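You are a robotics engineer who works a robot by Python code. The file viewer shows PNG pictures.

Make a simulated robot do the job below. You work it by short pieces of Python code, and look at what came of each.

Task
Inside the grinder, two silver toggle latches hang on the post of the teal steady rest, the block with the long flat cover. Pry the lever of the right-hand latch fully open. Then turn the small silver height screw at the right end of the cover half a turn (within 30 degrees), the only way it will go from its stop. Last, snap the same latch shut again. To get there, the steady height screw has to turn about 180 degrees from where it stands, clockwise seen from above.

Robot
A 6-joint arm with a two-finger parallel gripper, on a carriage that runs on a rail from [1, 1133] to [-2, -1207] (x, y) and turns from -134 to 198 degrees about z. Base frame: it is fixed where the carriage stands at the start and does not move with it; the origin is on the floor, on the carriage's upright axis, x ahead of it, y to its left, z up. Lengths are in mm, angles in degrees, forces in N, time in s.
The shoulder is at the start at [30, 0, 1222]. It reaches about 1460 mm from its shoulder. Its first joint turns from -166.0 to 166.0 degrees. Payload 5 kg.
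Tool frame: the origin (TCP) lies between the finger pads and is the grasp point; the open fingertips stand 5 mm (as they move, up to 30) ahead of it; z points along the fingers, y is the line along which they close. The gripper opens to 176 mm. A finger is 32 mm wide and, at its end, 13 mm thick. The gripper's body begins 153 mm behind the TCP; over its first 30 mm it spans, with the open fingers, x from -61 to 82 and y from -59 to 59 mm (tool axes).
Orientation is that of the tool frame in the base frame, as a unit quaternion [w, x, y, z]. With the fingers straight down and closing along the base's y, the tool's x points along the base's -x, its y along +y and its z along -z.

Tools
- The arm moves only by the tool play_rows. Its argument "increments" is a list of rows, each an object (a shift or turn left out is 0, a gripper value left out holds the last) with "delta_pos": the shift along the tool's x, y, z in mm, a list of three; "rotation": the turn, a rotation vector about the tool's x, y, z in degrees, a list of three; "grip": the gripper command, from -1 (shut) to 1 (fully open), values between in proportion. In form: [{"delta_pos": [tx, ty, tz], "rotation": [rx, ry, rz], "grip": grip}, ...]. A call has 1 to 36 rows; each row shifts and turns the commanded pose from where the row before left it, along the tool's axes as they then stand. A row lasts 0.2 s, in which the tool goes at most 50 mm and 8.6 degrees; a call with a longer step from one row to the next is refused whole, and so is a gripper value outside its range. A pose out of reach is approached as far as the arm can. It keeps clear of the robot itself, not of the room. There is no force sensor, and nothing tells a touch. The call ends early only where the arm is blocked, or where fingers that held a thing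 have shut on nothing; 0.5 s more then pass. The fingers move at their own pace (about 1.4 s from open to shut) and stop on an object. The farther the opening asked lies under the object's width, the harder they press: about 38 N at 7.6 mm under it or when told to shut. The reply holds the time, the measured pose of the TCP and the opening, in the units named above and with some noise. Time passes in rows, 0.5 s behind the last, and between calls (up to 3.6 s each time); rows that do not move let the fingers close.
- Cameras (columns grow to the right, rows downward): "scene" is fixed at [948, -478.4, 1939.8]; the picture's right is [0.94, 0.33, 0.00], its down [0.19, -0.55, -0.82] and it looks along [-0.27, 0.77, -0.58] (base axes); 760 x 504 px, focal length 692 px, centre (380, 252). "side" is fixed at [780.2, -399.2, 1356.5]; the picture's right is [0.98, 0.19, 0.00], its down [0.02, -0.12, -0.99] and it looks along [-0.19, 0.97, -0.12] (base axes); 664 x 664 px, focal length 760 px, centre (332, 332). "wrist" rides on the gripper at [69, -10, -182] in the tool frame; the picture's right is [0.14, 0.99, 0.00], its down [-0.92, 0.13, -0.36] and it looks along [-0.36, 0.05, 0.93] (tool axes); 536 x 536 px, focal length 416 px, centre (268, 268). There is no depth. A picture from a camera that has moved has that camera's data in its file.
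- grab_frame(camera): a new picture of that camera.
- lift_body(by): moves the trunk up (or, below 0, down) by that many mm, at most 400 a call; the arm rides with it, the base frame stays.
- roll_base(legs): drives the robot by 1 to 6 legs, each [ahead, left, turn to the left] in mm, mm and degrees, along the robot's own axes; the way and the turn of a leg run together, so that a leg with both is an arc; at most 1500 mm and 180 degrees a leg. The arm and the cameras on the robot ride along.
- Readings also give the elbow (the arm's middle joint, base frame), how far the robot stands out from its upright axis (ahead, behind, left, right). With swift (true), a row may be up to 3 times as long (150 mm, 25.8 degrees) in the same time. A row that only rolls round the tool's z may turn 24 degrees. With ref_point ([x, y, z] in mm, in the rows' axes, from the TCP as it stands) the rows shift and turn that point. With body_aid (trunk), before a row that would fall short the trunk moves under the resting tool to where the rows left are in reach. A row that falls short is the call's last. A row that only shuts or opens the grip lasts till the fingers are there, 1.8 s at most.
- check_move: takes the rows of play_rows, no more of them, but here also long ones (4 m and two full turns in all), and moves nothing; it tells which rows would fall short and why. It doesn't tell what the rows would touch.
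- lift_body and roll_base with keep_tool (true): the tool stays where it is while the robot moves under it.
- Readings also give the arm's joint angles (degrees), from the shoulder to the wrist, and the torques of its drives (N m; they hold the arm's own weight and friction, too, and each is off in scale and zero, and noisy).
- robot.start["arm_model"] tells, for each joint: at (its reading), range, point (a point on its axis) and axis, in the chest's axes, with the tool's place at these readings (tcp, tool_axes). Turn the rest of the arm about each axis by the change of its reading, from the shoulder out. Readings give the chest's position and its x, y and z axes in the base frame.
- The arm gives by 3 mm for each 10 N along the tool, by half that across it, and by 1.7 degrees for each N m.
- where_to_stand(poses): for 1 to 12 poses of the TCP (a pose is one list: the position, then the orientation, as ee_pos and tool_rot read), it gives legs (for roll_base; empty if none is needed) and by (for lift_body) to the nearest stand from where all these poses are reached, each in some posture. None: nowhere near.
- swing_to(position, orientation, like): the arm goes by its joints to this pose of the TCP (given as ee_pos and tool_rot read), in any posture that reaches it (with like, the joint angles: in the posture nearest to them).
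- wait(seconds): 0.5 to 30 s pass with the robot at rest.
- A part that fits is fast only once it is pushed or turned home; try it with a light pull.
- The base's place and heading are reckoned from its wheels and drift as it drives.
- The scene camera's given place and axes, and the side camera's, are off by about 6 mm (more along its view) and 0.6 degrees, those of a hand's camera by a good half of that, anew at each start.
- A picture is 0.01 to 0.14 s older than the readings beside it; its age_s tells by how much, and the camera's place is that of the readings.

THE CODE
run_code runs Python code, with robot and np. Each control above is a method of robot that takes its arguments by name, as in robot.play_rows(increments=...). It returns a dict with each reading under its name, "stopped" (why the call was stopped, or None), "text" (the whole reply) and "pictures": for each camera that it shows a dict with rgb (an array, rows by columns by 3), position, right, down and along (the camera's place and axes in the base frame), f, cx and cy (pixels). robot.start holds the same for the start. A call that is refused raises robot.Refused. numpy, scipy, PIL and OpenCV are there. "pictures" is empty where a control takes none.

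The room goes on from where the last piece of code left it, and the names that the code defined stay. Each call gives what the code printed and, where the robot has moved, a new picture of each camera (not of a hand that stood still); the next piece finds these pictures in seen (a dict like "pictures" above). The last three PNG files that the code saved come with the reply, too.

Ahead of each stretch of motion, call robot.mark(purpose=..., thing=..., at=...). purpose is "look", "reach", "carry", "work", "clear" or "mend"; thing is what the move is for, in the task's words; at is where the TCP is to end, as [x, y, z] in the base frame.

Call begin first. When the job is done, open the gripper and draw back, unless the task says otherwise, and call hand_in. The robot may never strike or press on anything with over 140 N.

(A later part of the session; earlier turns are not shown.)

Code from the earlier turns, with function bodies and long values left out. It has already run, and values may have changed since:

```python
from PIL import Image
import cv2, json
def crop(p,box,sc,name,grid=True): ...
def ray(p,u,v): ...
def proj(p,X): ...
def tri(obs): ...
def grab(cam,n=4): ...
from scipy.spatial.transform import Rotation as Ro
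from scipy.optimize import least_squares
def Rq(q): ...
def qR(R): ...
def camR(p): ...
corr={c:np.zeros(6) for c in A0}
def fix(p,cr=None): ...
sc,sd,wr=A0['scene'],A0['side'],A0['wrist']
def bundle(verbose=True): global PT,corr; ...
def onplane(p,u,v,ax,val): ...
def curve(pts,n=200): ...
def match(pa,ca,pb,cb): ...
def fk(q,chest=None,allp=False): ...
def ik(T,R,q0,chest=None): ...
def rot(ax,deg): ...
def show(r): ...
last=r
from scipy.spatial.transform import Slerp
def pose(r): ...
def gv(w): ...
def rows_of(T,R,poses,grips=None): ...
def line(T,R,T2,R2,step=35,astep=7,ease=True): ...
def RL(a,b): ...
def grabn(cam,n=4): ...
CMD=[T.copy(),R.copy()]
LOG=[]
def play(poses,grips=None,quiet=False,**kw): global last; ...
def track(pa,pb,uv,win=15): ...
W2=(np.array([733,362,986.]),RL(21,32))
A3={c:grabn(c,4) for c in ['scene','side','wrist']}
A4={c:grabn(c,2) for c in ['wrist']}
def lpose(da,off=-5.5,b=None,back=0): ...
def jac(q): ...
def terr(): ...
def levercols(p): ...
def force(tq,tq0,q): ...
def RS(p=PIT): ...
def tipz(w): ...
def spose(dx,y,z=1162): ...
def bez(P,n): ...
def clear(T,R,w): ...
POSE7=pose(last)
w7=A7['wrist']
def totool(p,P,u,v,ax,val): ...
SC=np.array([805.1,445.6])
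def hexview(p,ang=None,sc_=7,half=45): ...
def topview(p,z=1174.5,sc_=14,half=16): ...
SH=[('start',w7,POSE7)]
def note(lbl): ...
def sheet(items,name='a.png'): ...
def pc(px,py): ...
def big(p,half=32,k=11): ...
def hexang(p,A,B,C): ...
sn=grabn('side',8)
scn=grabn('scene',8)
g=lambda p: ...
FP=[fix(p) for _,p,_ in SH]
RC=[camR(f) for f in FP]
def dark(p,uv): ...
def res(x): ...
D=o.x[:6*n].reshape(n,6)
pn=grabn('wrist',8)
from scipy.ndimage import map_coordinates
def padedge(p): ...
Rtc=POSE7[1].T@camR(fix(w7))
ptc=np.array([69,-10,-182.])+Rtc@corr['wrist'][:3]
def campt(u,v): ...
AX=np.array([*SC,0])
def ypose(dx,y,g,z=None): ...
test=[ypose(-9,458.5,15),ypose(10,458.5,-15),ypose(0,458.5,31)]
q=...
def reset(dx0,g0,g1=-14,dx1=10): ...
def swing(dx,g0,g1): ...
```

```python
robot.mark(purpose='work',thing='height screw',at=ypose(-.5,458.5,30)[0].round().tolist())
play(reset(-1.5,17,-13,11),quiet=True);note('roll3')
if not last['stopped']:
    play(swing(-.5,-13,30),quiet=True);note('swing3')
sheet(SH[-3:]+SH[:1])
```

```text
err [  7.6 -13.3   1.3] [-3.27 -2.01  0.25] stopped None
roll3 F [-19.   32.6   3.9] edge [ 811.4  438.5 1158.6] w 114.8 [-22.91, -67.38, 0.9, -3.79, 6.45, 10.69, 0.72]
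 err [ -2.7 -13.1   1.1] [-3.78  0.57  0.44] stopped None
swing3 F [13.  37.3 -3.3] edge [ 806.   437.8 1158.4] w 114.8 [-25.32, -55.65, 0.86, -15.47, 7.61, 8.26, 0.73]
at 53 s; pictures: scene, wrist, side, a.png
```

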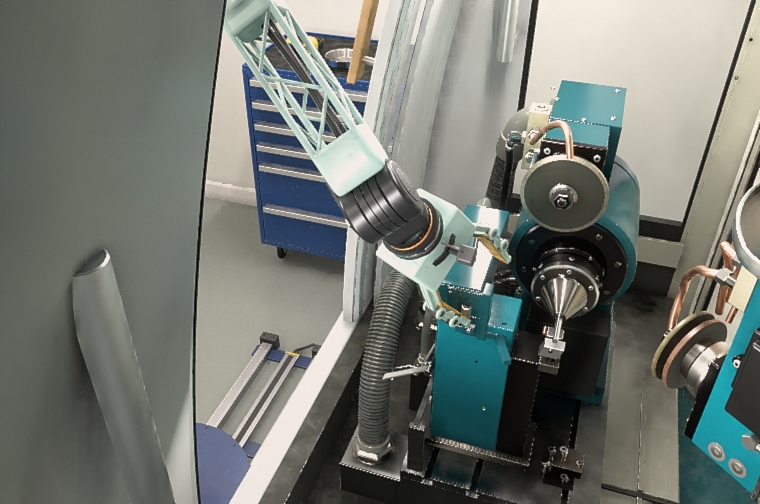

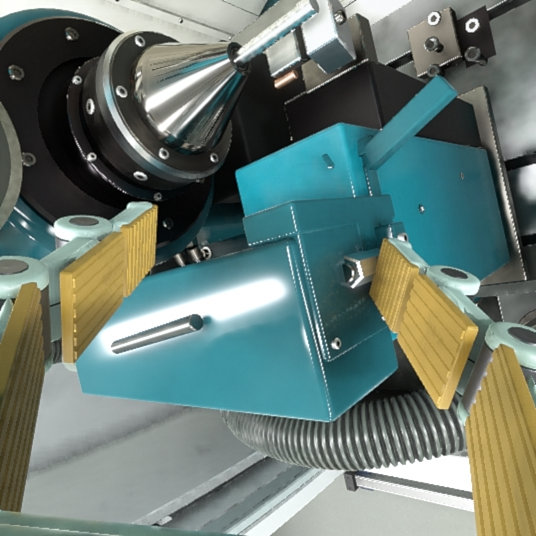

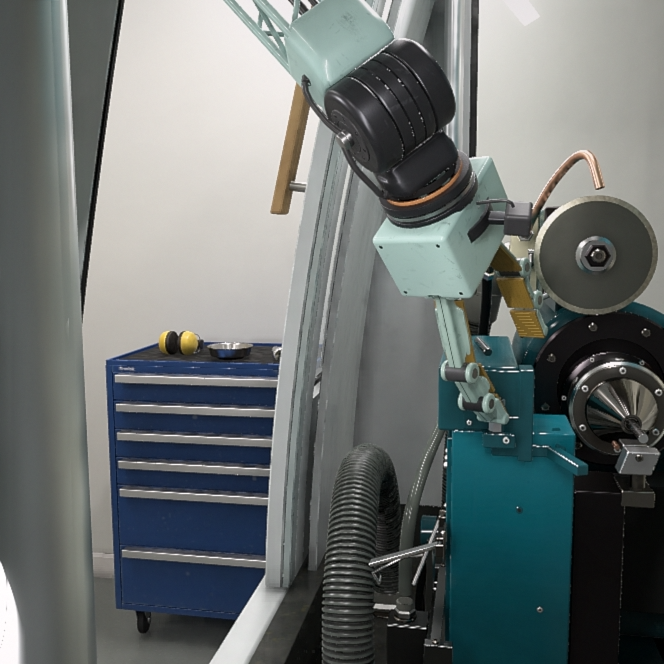

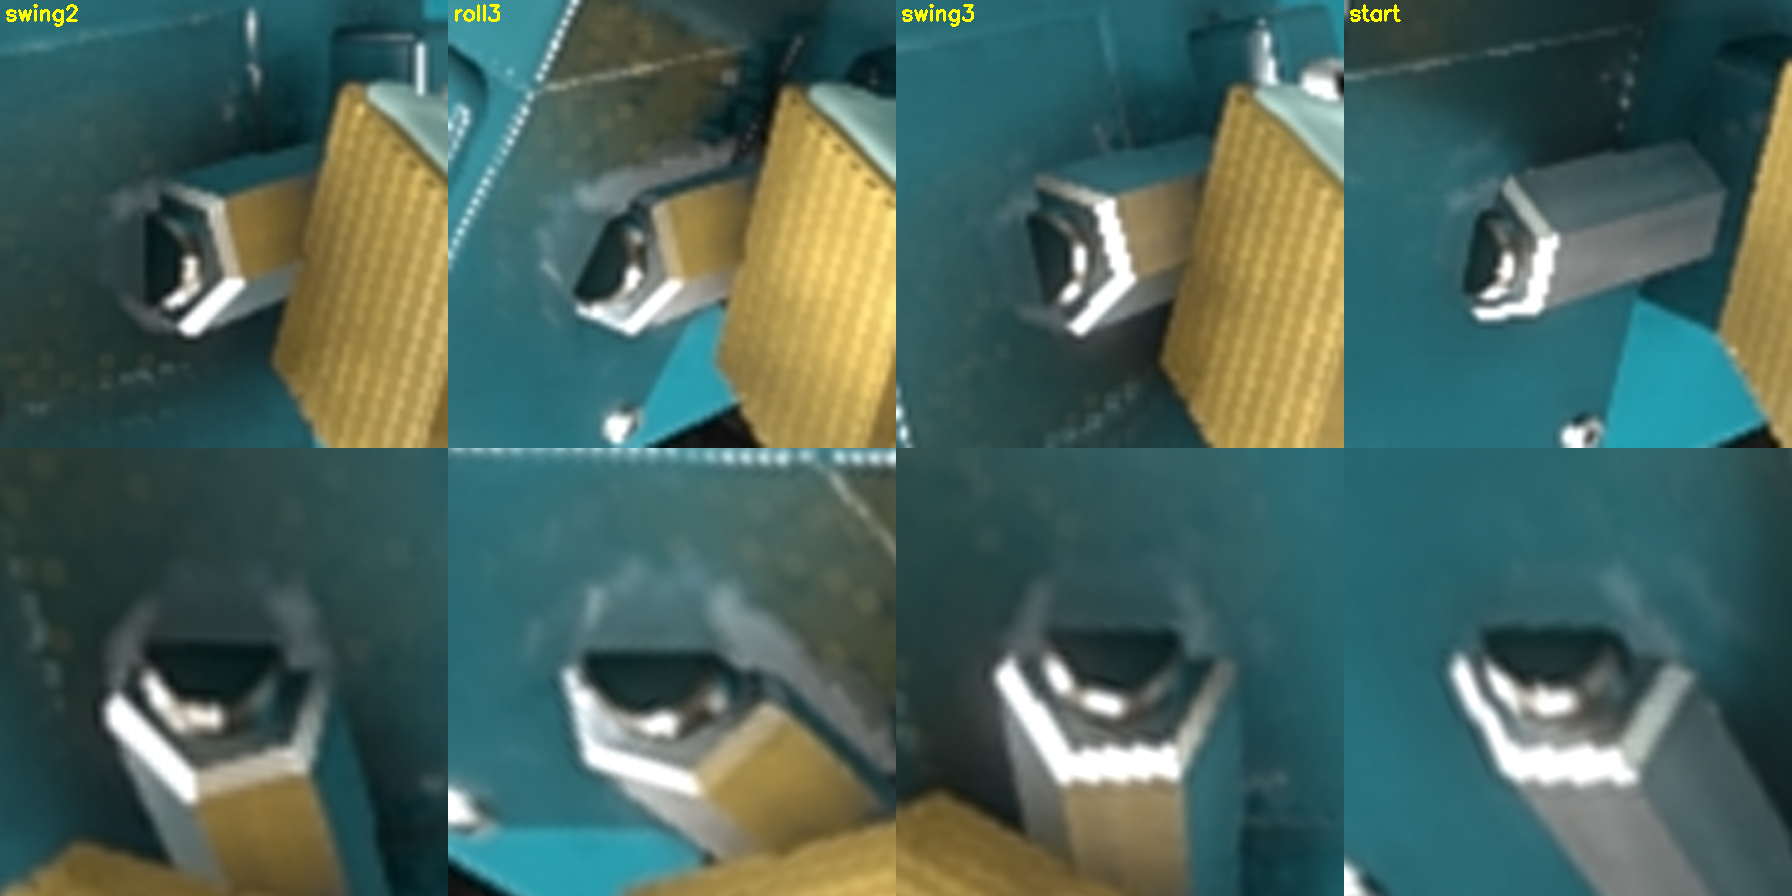

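```python
pR=[ypose(2.5,447,30),ypose(5,436,30),ypose(6,426,29)]
Ta,Ra=pR[-1];Tb,Rb=lpose(59,0,back=22)
c,ss=bez([Ta,Ta+[-12,-75,8],[800,330,1190],Tb-50*Rb[:,2],Tb],14)
sl=Slerp([0,1],Ro.from_matrix([Ra,Rb]))
pB=[(t,sl(x).as_matrix()) for t,x in zip(c,ss)]
gr=[110,110,110,110,100,80,60,40,20,12.5,12.5,12.5,12.5,12.5]
q=last['joint angles'];good=True
for i,((t,r_),w) in enumerate(zip(pB,gr)):
    q,_=ik(t,r_,q);cl=[clear(t,r_,w_) for w_ in (w,gr[max(i-2,0)],gr[min(i+1,13)])];print(t.round(),q.round(),fk(q,allp=True)[2][3].round().tolist(),cl)
    if i<12 and min(cl)[0]<10: good=False
txt=robot.check_move(increments=rows_of(*CMD,pR+pB))['text'];print(txt,good)
if good and 'every row' in txt:
    robot.mark(purpose='clear',thing='height screw',at=Ta.round().tolist())
    play(pR,quiet=True);note('free');sheet(SH[-1:]+SH[:1],'b.png')
    assert not last['stopped']
    robot.mark(purpose='reach',thing='lever of the right-hand latch',at=lpose(59,0)[0].round().tolist())
    play(pB,[None]*3+[12.5]+[None]*10)
    A8=grabn('wrist',2);crop(A8,(170,70,390,360),3,'a.png')
```

```text
[ 807.  428. 1220.] [ 22.  31.   0. 106.  60.  58. 144.] [373.0, 341.0, 1758.0] [(14, 'screw'), (14, 'screw'), (14, 'screw')]
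[ 803.  404. 1216.] [ 25.  33.   0. 103.  58.  65. 140.] [390.0, 313.0, 1739.0] [(29, 'cover'), (29, 'cover'), (29, 'cover')]
[ 799.  384. 1205.] [ 27.  37.   0. 100.  57.  71. 137.] [409.0, 286.0, 1715.0] [(24, 'cover'), (24, 'cover'), (24, 'cover')]
[ 792.  368. 1187.] [ 29.  40.   0.  98.  56.  76. 133.] [430.0, 261.0, 1688.0] [(26, 'cover'), (26, 'cover'), (24, 'cover')]
[ 785.  358. 1166.] [ 30.  44.   0.  96.  55.  81. 129.] [451.0, 239.0, 1658.0] [(31, 'screw'), (32, 'cover'), (29, 'screw')]
[ 778.  352. 1144.] [ 30.  48.   0.  93.  54.  85. 125.] [471.0, 221.0, 1626.0] [(30, 'screw'), (31, 'screw'), (34, 'screw')]
[ 770.  349. 1121.] [ 31.  51.   0.  91.  53.  89. 122.] [491.0, 207.0, 1593.0] [(38, 'screw'), (33, 'screw'), (42, 'screw')]
[ 761.  348. 1099.] [ 31.  55.   0.  89.  51.  93. 119.] [510.0, 196.0, 1559.0] [(46, 'screw'), (40, 'screw'), (51, 'screw')]
[ 753.  349. 1076.] [ 30.  58.   0.  86.  50.  97. 115.] [528.0, 188.0, 1525.0] [(53, 'lever'), (46, 'lever'), (55, 'lever')]
[ 743.  352. 1054.] [ 30.  62.   0.  84.  48. 100. 112.] [545.0, 185.0, 1490.0] [(38, 'lever'), (34, 'lever'), (38, 'lever')]
[ 734.  357. 1032.] [ 29.  65.   0.  82.  46. 104. 109.] [562.0, 185.0, 1457.0] [(23, 'lever'), (23, 'lever'), (23, 'lever')]
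[ 723.  365. 1012.] [ 28.  68.   0.  80.  45. 107. 105.] [577.0, 190.0, 1426.0] [(12, 'lever'), (12, 'lever'), (12, 'lever')]
[ 715.  375. 1001.] [ 27.  69.   0.  79.  43. 109. 103.] [587.0, 197.0, 1408.0] [(1, 'lever'), (1, 'lever'), (1, 'lever')]
[711. 382. 999.] [ 26.  70.   0.  79.  43. 110. 101.] [592.0, 203.0, 1402.0] [(0, 'lever'), (0, 'lever'), (0, 'lever')]
every row is in reach True
 err [ 1.8  0.2 -2.8] [ 0.06 -0.05  0.02] stopped None
free F [ 2.1  2.8 -4.9] edge [ 801.4  424.9 1158. ] w 110.7 [-0.22, -59.36, 0.93, -15.31, 1.57, 1.06, 0.12]
t 57.2 stopped None pos [711.6, 381.5, 998.6] rot [-0.676, 0.702, 0.207, -0.085] w 12.2 
 q [25.9, 70.1, 0.0, 78.6, 43.0, 109.6, 101.5] tq [0.16, -83.86, 0.73, -9.09, 1.01, 2.84, 0.18] elbow [593.7, 201.8, 1402.2] base [-1.0, 478.1, -0.7] chest [0.3, 479.9, 1221.6]
 err [ 0.5 -1.  -0.5] [ 0.   -0.12 -0.07] stopped None
at 57 s; pictures: scene, wrist, side, b.png, a.png
```

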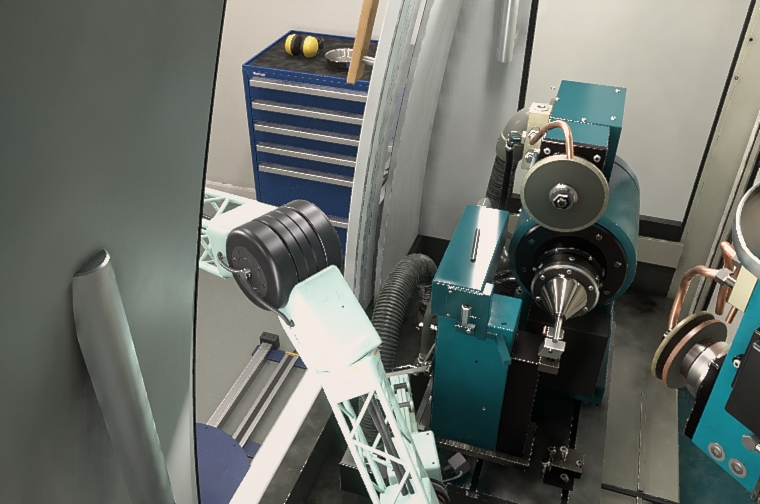

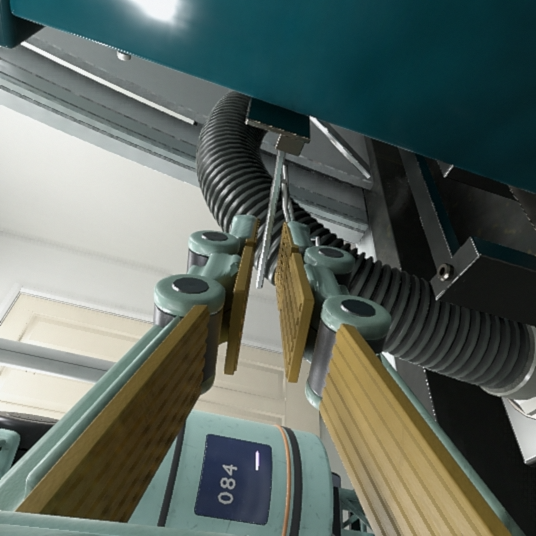

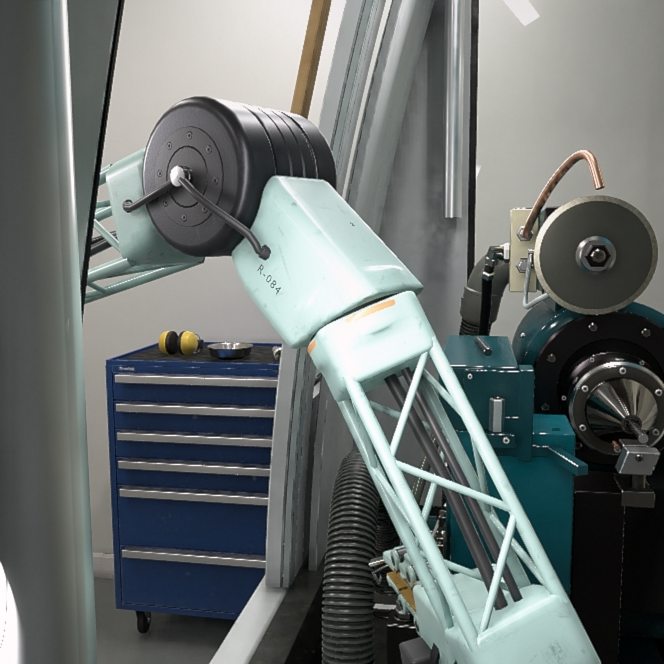

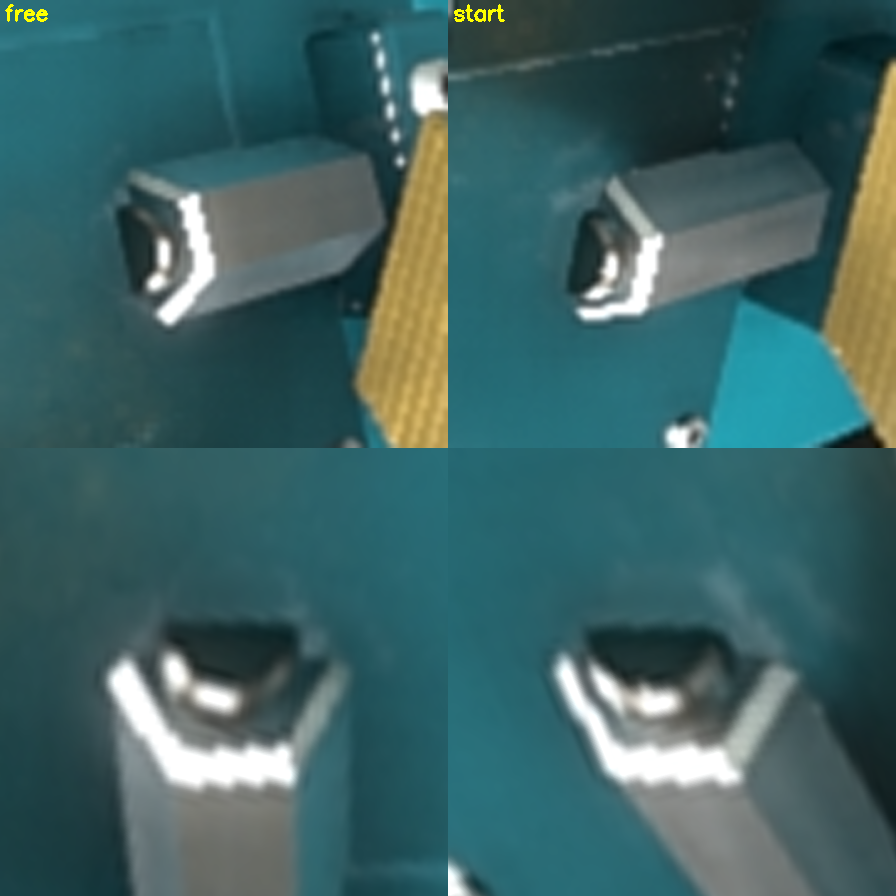

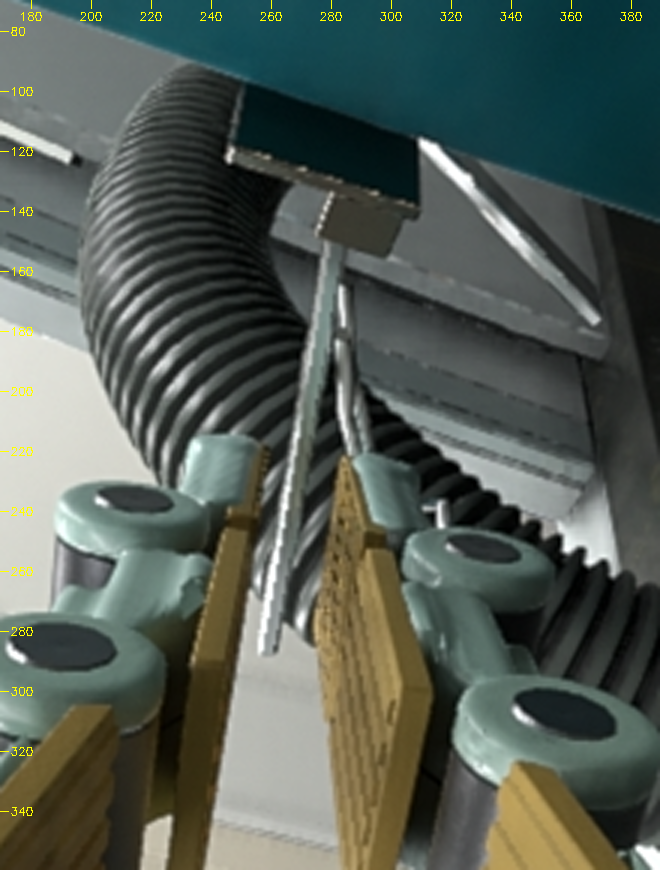

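```python
play([lpose(59,0,back=b_) for b_ in (16,7,0)],quiet=True)
assert not last['stopped']
robot.mark(purpose='work',thing='lever of the right-hand latch',at=lpose(-2,3.8)[0].round().tolist())
play([lpose(57,2.5)]+[lpose(a,3.8) for a in (53,48,43,38,33,28,23,18,14,10,7,4,1.5,-.5,-2)])
print(terr(),force(last['joint torques'],LOG[2][2]['joint torques'],last['joint angles']))
A9=grabn('wrist',3)
Image.fromarray(np.hstack([cv2.resize(p['rgb'][60:330,220:350],None,fx=4,fy=4,interpolation=cv2.INTER_CUBIC) for p in (A4['wrist'],A9)])).save('a.png')
```

```text
err [ 1.4  0.2 -1.2] [ 0.02 -0.2  -0.15] stopped None
t 61.9 stopped None pos [729.0, 402.0, 960.4] rot [-0.48, 0.647, 0.522, 0.28] w 12.9 
 q [26.7, 61.5, 0.0, 92.7, 49.0, 83.8, 41.6] tq [0.13, -78.9, 0.85, -9.64, 1.96, 2.04, 0.0] elbow [560.1, 210.5, 1490.6] base [-1.0, 478.1, -0.7] chest [0.2, 480.0, 1221.6]
 err [-0.3 -0.6 -1.1] [0.11 0.2  0.32] stopped None
[-1.3  0.1 -0.1] [ 3.3  0.5 -1. ]
at 62 s; pictures: scene, wrist, side, a.png
```

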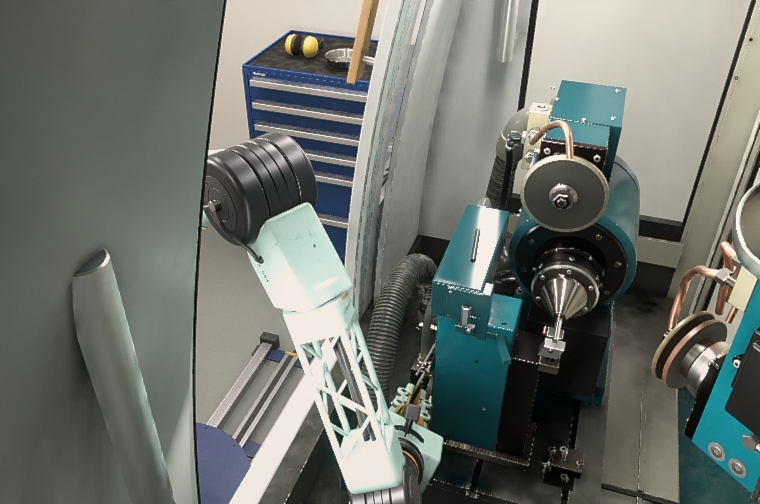

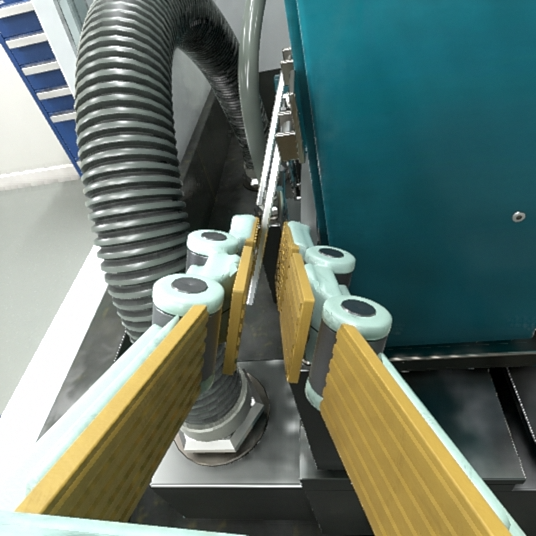

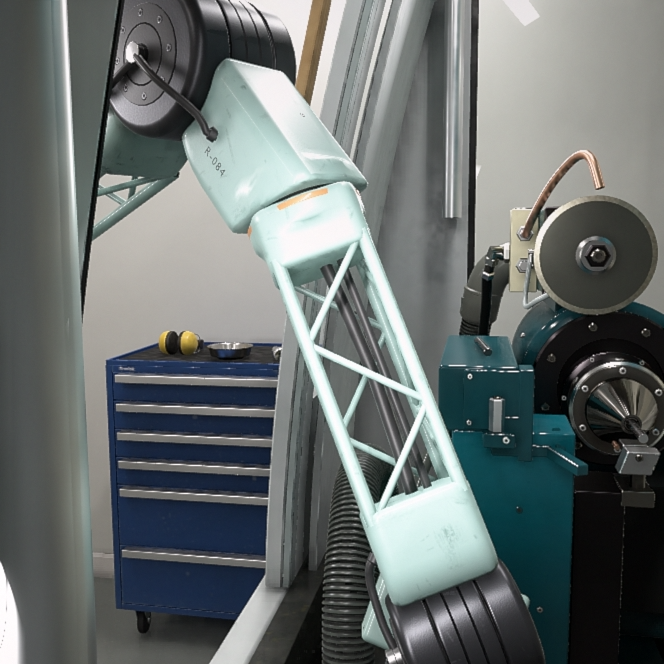

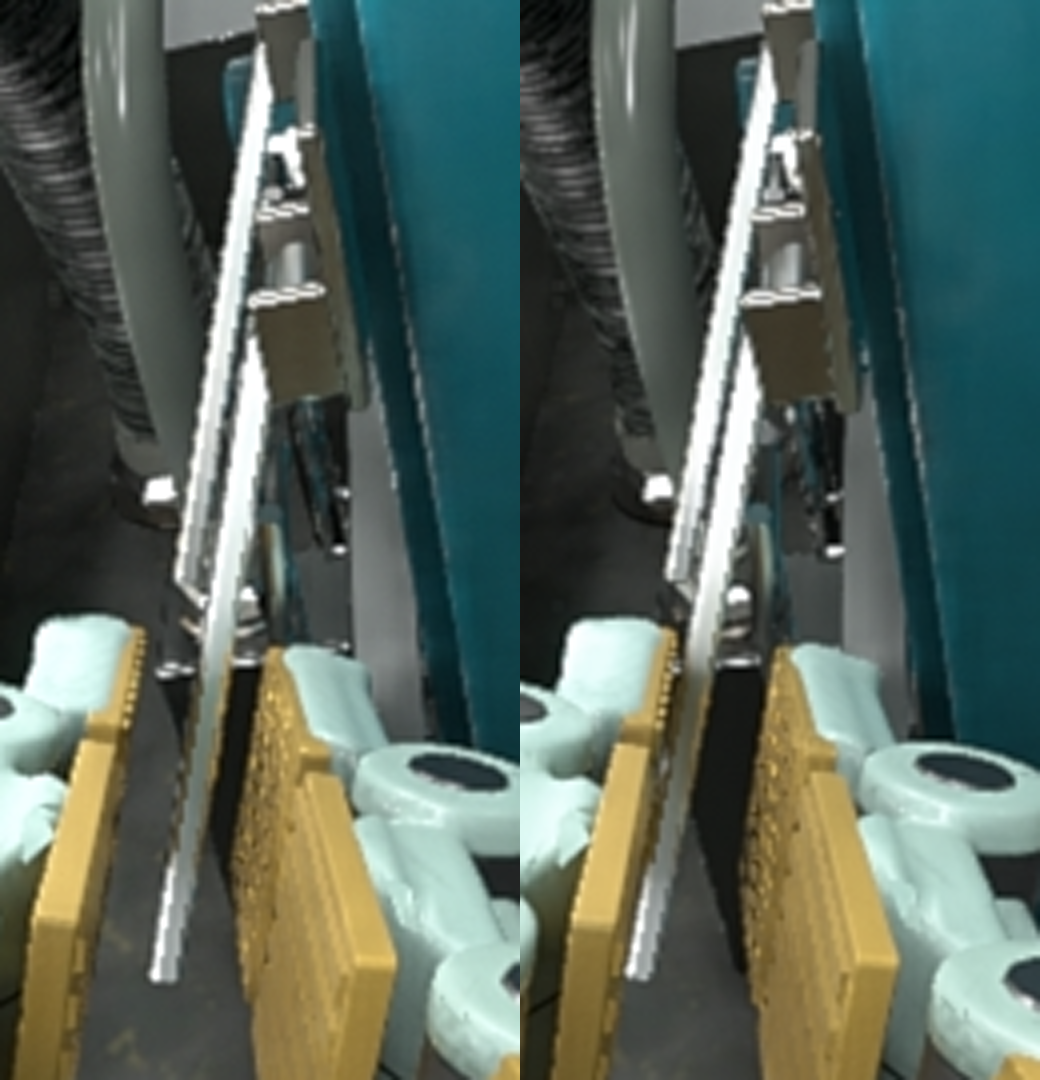

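```python
play([lpose(-2,5.5),lpose(-2,7)],quiet=True)
print(terr(),force(last['joint torques'],LOG[2][2]['joint torques'],last['joint angles']),last['grip_width'])
A10=grabn('wrist',3)
robot.mark(purpose='clear',thing='lever of the right-hand latch',at=W2[0].tolist())
t0,r0=lpose(0,0.5)
play([lpose(-.5,2.5),(t0-3*r0[:,2],r0)]+line(t0-3*r0[:,2],r0,W2[0]+[.5,0,0],W2[1],step=16))
A11=grabn('wrist',3)
Image.fromarray(np.hstack([cv2.resize(p['rgb'][60:330,225:335],None,fx=4,fy=4,interpolation=cv2.INTER_CUBIC) for p in (A10,A3['wrist'],A11)])).save('a.png')
```

```text
err [-1.2 -0.8 -0.1] [0.1  0.45 0.68] stopped None
[-0.7 -1.1 -0.5] [11.9  1.  -4.7] 13.8
t 64.3 stopped None pos [734.5, 362.9, 985.8] rot [-0.45, 0.669, 0.546, 0.227] w 12.5 
 q [27.2, 58.5, 0.0, 89.4, 42.0, 83.4, 48.2] tq [-0.38, -78.44, 0.37, -10.05, 1.32, 2.29, 0.08] elbow [544.8, 212.7, 1524.4] base [-1.0, 478.1, -0.7] chest [0.1, 480.0, 1221.6]
 err [ 1.   0.9 -0.2] [ 0.25 -0.25 -0.  ] stopped None
at 64 s; pictures: scene, wrist, side, a.png
```

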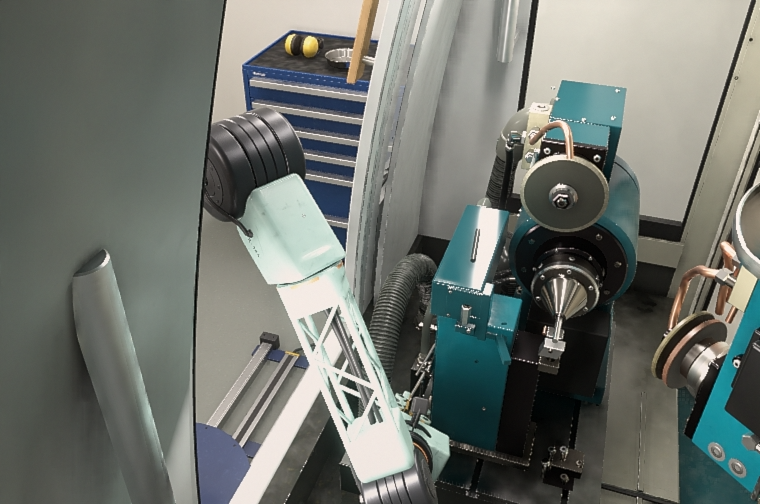

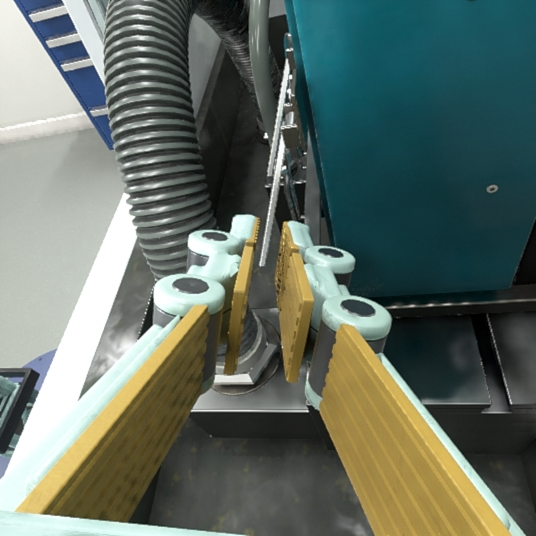

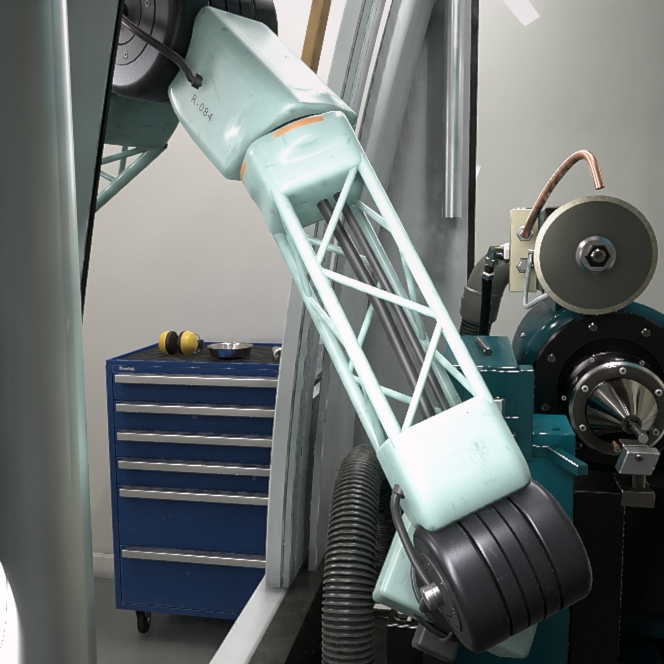

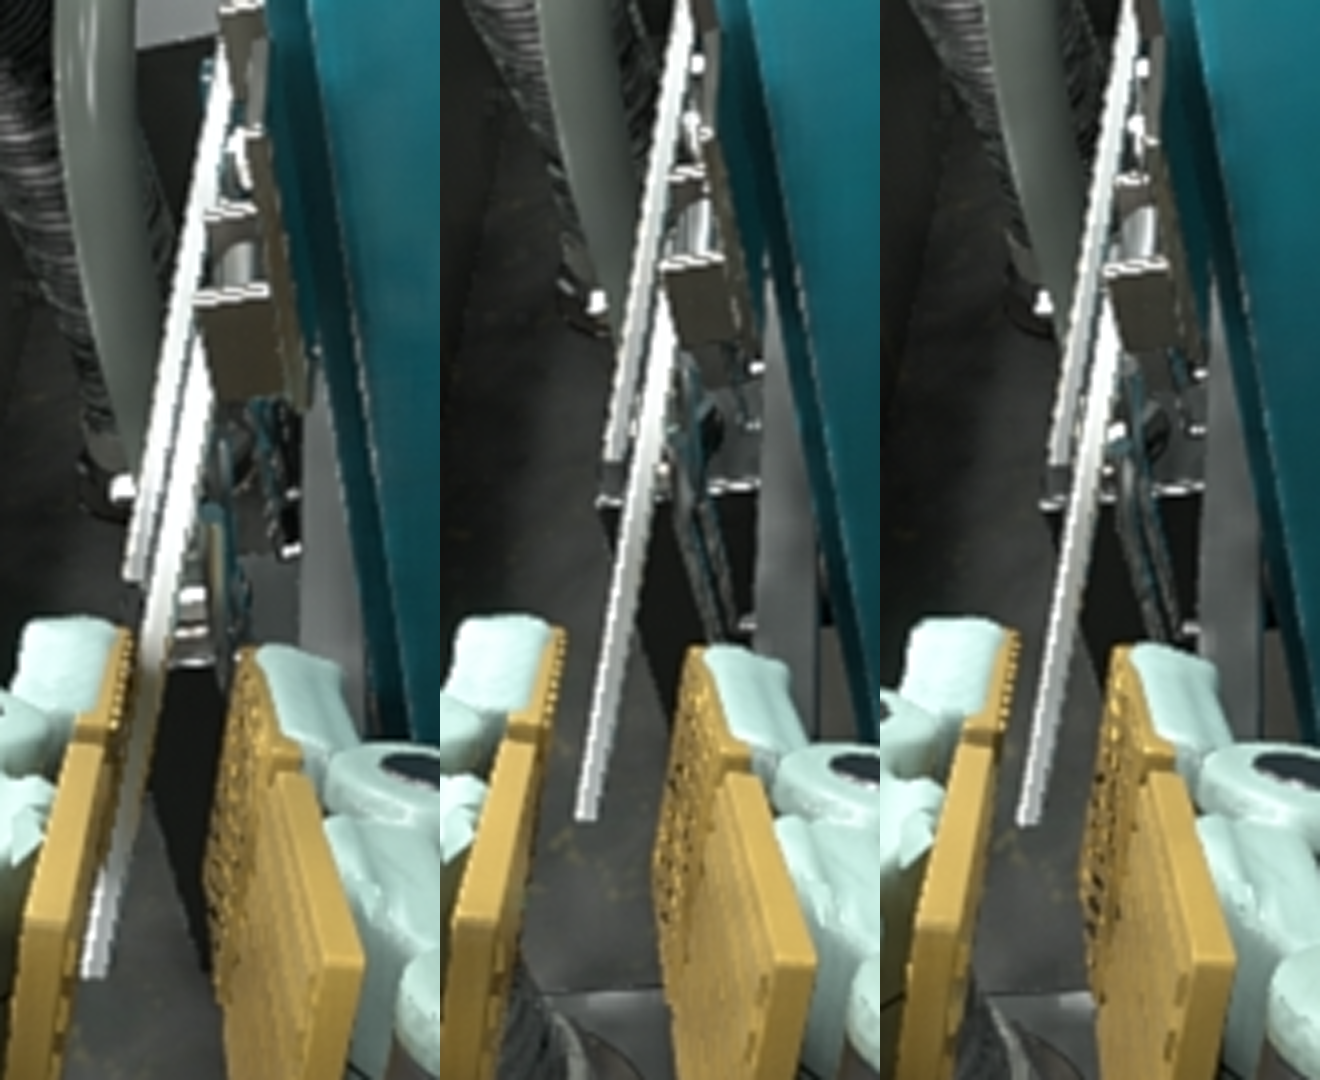

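```python
se=grabn('side',8);sce=grabn('scene',8)
def shift(a,b,box):
    x0,y0,x1,y1=box;A=cv2.GaussianBlur(g(a).astype(float),(0,0),.9);Bm=cv2.GaussianBlur(g(b).astype(float),(0,0),.9);Y,X=np.mgrid[y0:y1,x0:x1]
    f=lambda s_:(s_[2]*map_coordinates(Bm,[Y+s_[1],X+s_[0]],order=3)+s_[3]-A[y0:y1,x0:x1]).ravel()
    return min((least_squares(f,[0,v0,1,0],loss='soft_l1',f_scale=5) for v0 in(0,-2.5)),key=lambda o:o.cost).x[:2].round(2)
print('at ~30 deg',shift(sd,sn,(613,450,661,481)),'now',shift(sd,se,(613,450,661,481)))
print('scene',shift(sc,scn,(538,340,567,362)),shift(sc,sce,(538,340,567,362)))
Image.fromarray(np.hstack([cv2.resize(p['rgb'][420:515,604:664],None,fx=7,fy=7,interpolation=cv2.INTER_CUBIC) for p in (sd,sn,se)])).save('a.png')
```

```text
at ~30 deg [ 0.02 -0.37] now [ 0.04 -2.96]
scene [ 0.06 -0.23] [ 0.28 -1.32]
at 64 s; pictures: a.png
```

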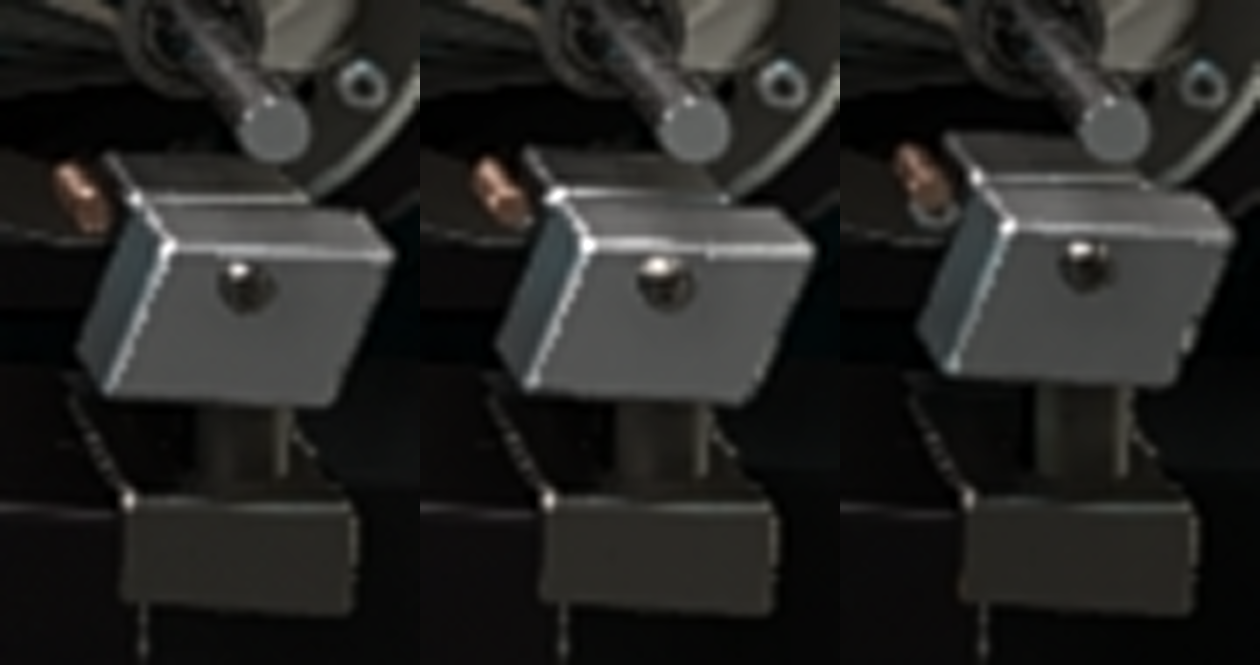

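```python
TE,RE=np.array([722,350,1360.]),RL(6,70)
robot.mark(purpose='clear',thing='steady rest',at=TE.tolist())
pe=line(*CMD,TE,RE,step=38)
print([clear(t,r_,176 if i>=4 else 13) for i,(t,r_) in enumerate(pe)])
txt=robot.check_move(increments=rows_of(*CMD,pe))['text'];print(txt)
assert 'every row' in txt
play(pe,[None]*4+[176]+[None]*(len(pe)-5))
se=grabn('side',6)
print('lever shift',shift(sd,se,(405,585,424,624)))
Image.fromarray(np.hstack([cv2.resize(p['rgb'][380:640,385:545],None,fx=4,fy=4,interpolation=cv2.INTER_CUBIC) for p in (sd,se)])).save('a.png')
```

```text
[(15, 'lever'), (27, 'lever'), (52, 'lever'), (62, 'post'), (32, 'arm'), (59, 'arm'), (72, 'screw'), (89, 'cover'), (112, 'cover'), (143, 'cover'), (159, 'cover')]
every row is in reach
t 67.0 stopped None pos [724.3, 347.8, 1359.8] rot [-0.158, 0.703, 0.688, 0.087] w 175.5 
 q [18.3, 24.3, 0.0, 86.5, 17.3, 81.7, 68.2] tq [0.81, -58.99, 0.54, -19.0, 0.91, 0.37, 0.18] elbow [320.9, 382.4, 1798.5] base [-1.0, 478.1, -0.7] chest [0.4, 479.9, 1221.5]
 err [ 2.3 -2.2 -0.2] [-0.03 -0.12 -0.2 ] stopped None
lever shift [0.01 0.04]
at 67 s; pictures: scene, wrist, side, a.png
```

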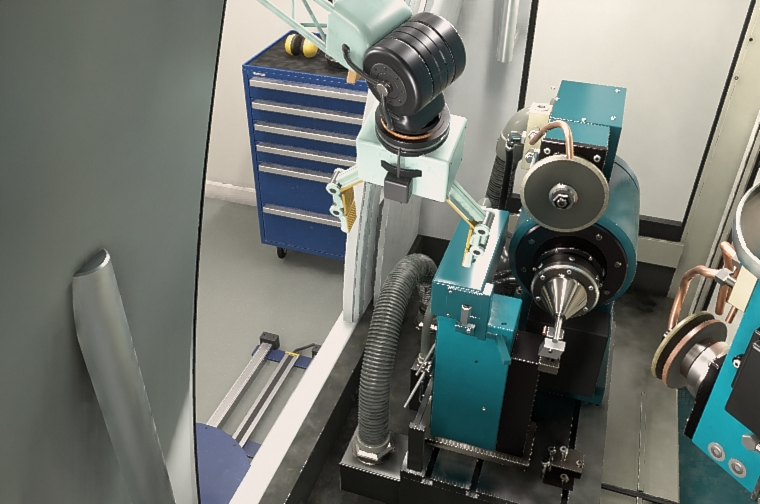

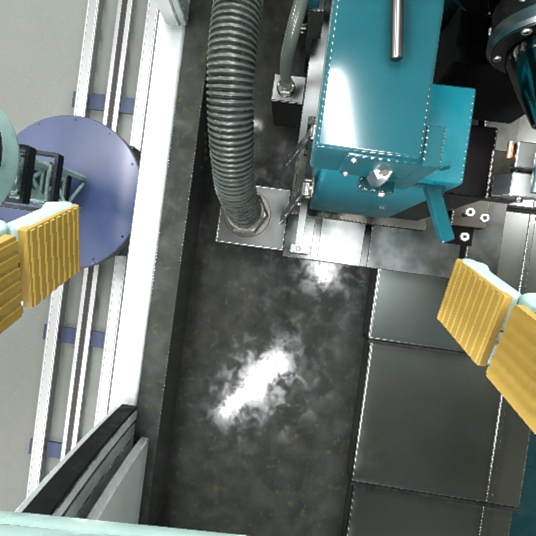

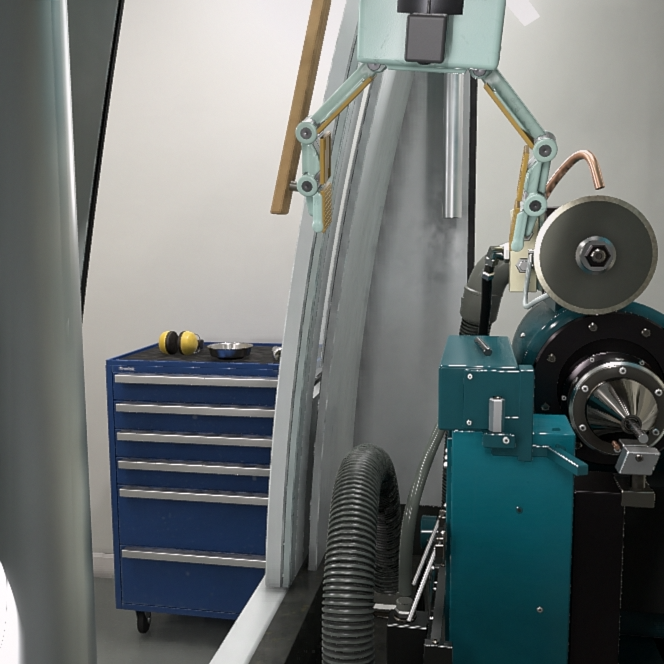

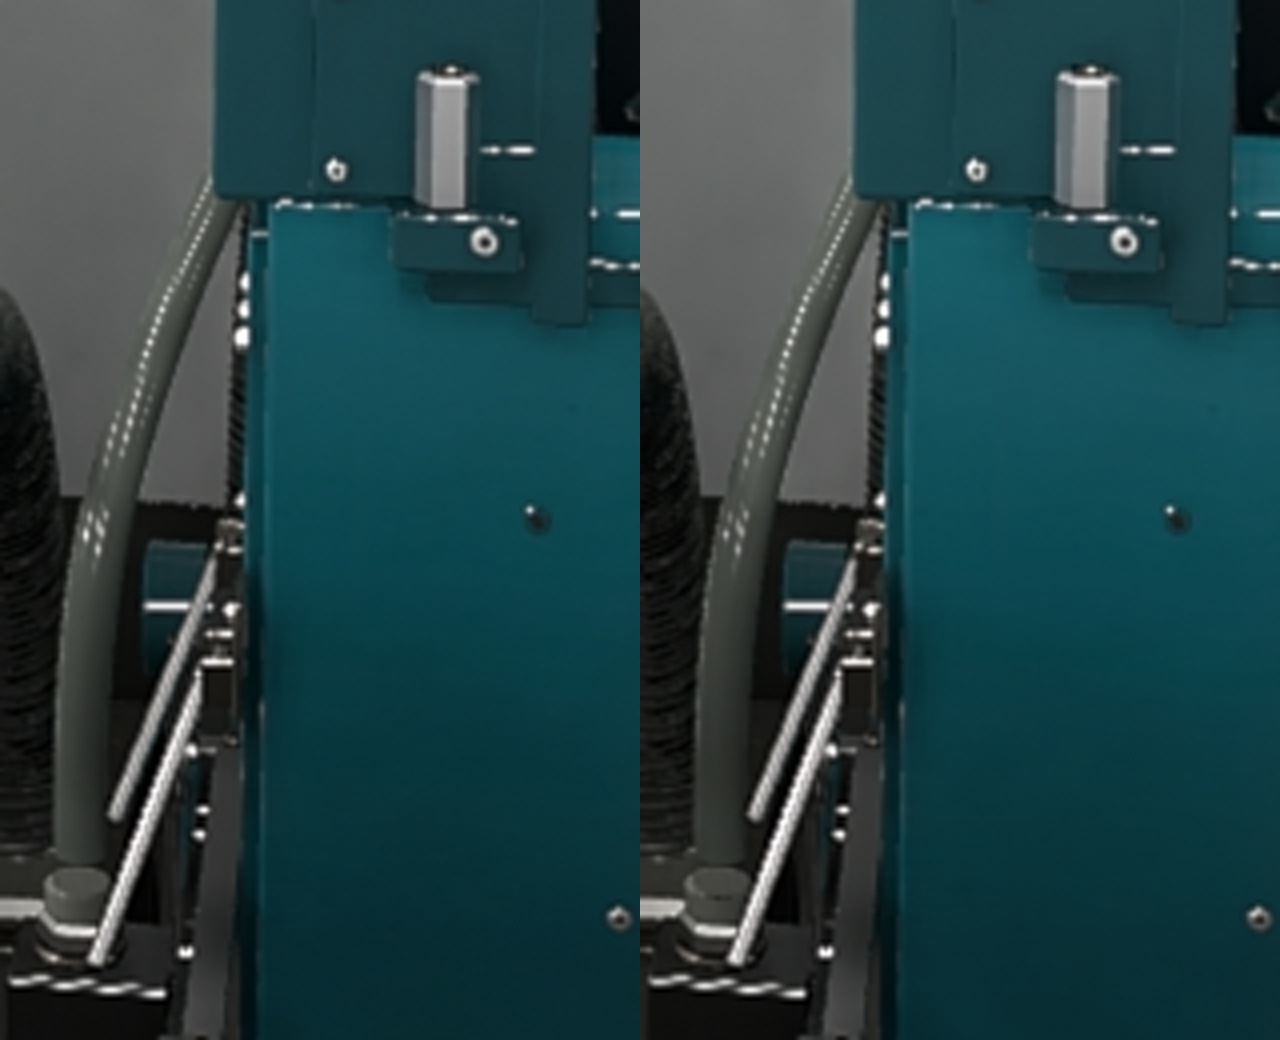

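Request:
hand_in()

```text
Handed in.
```

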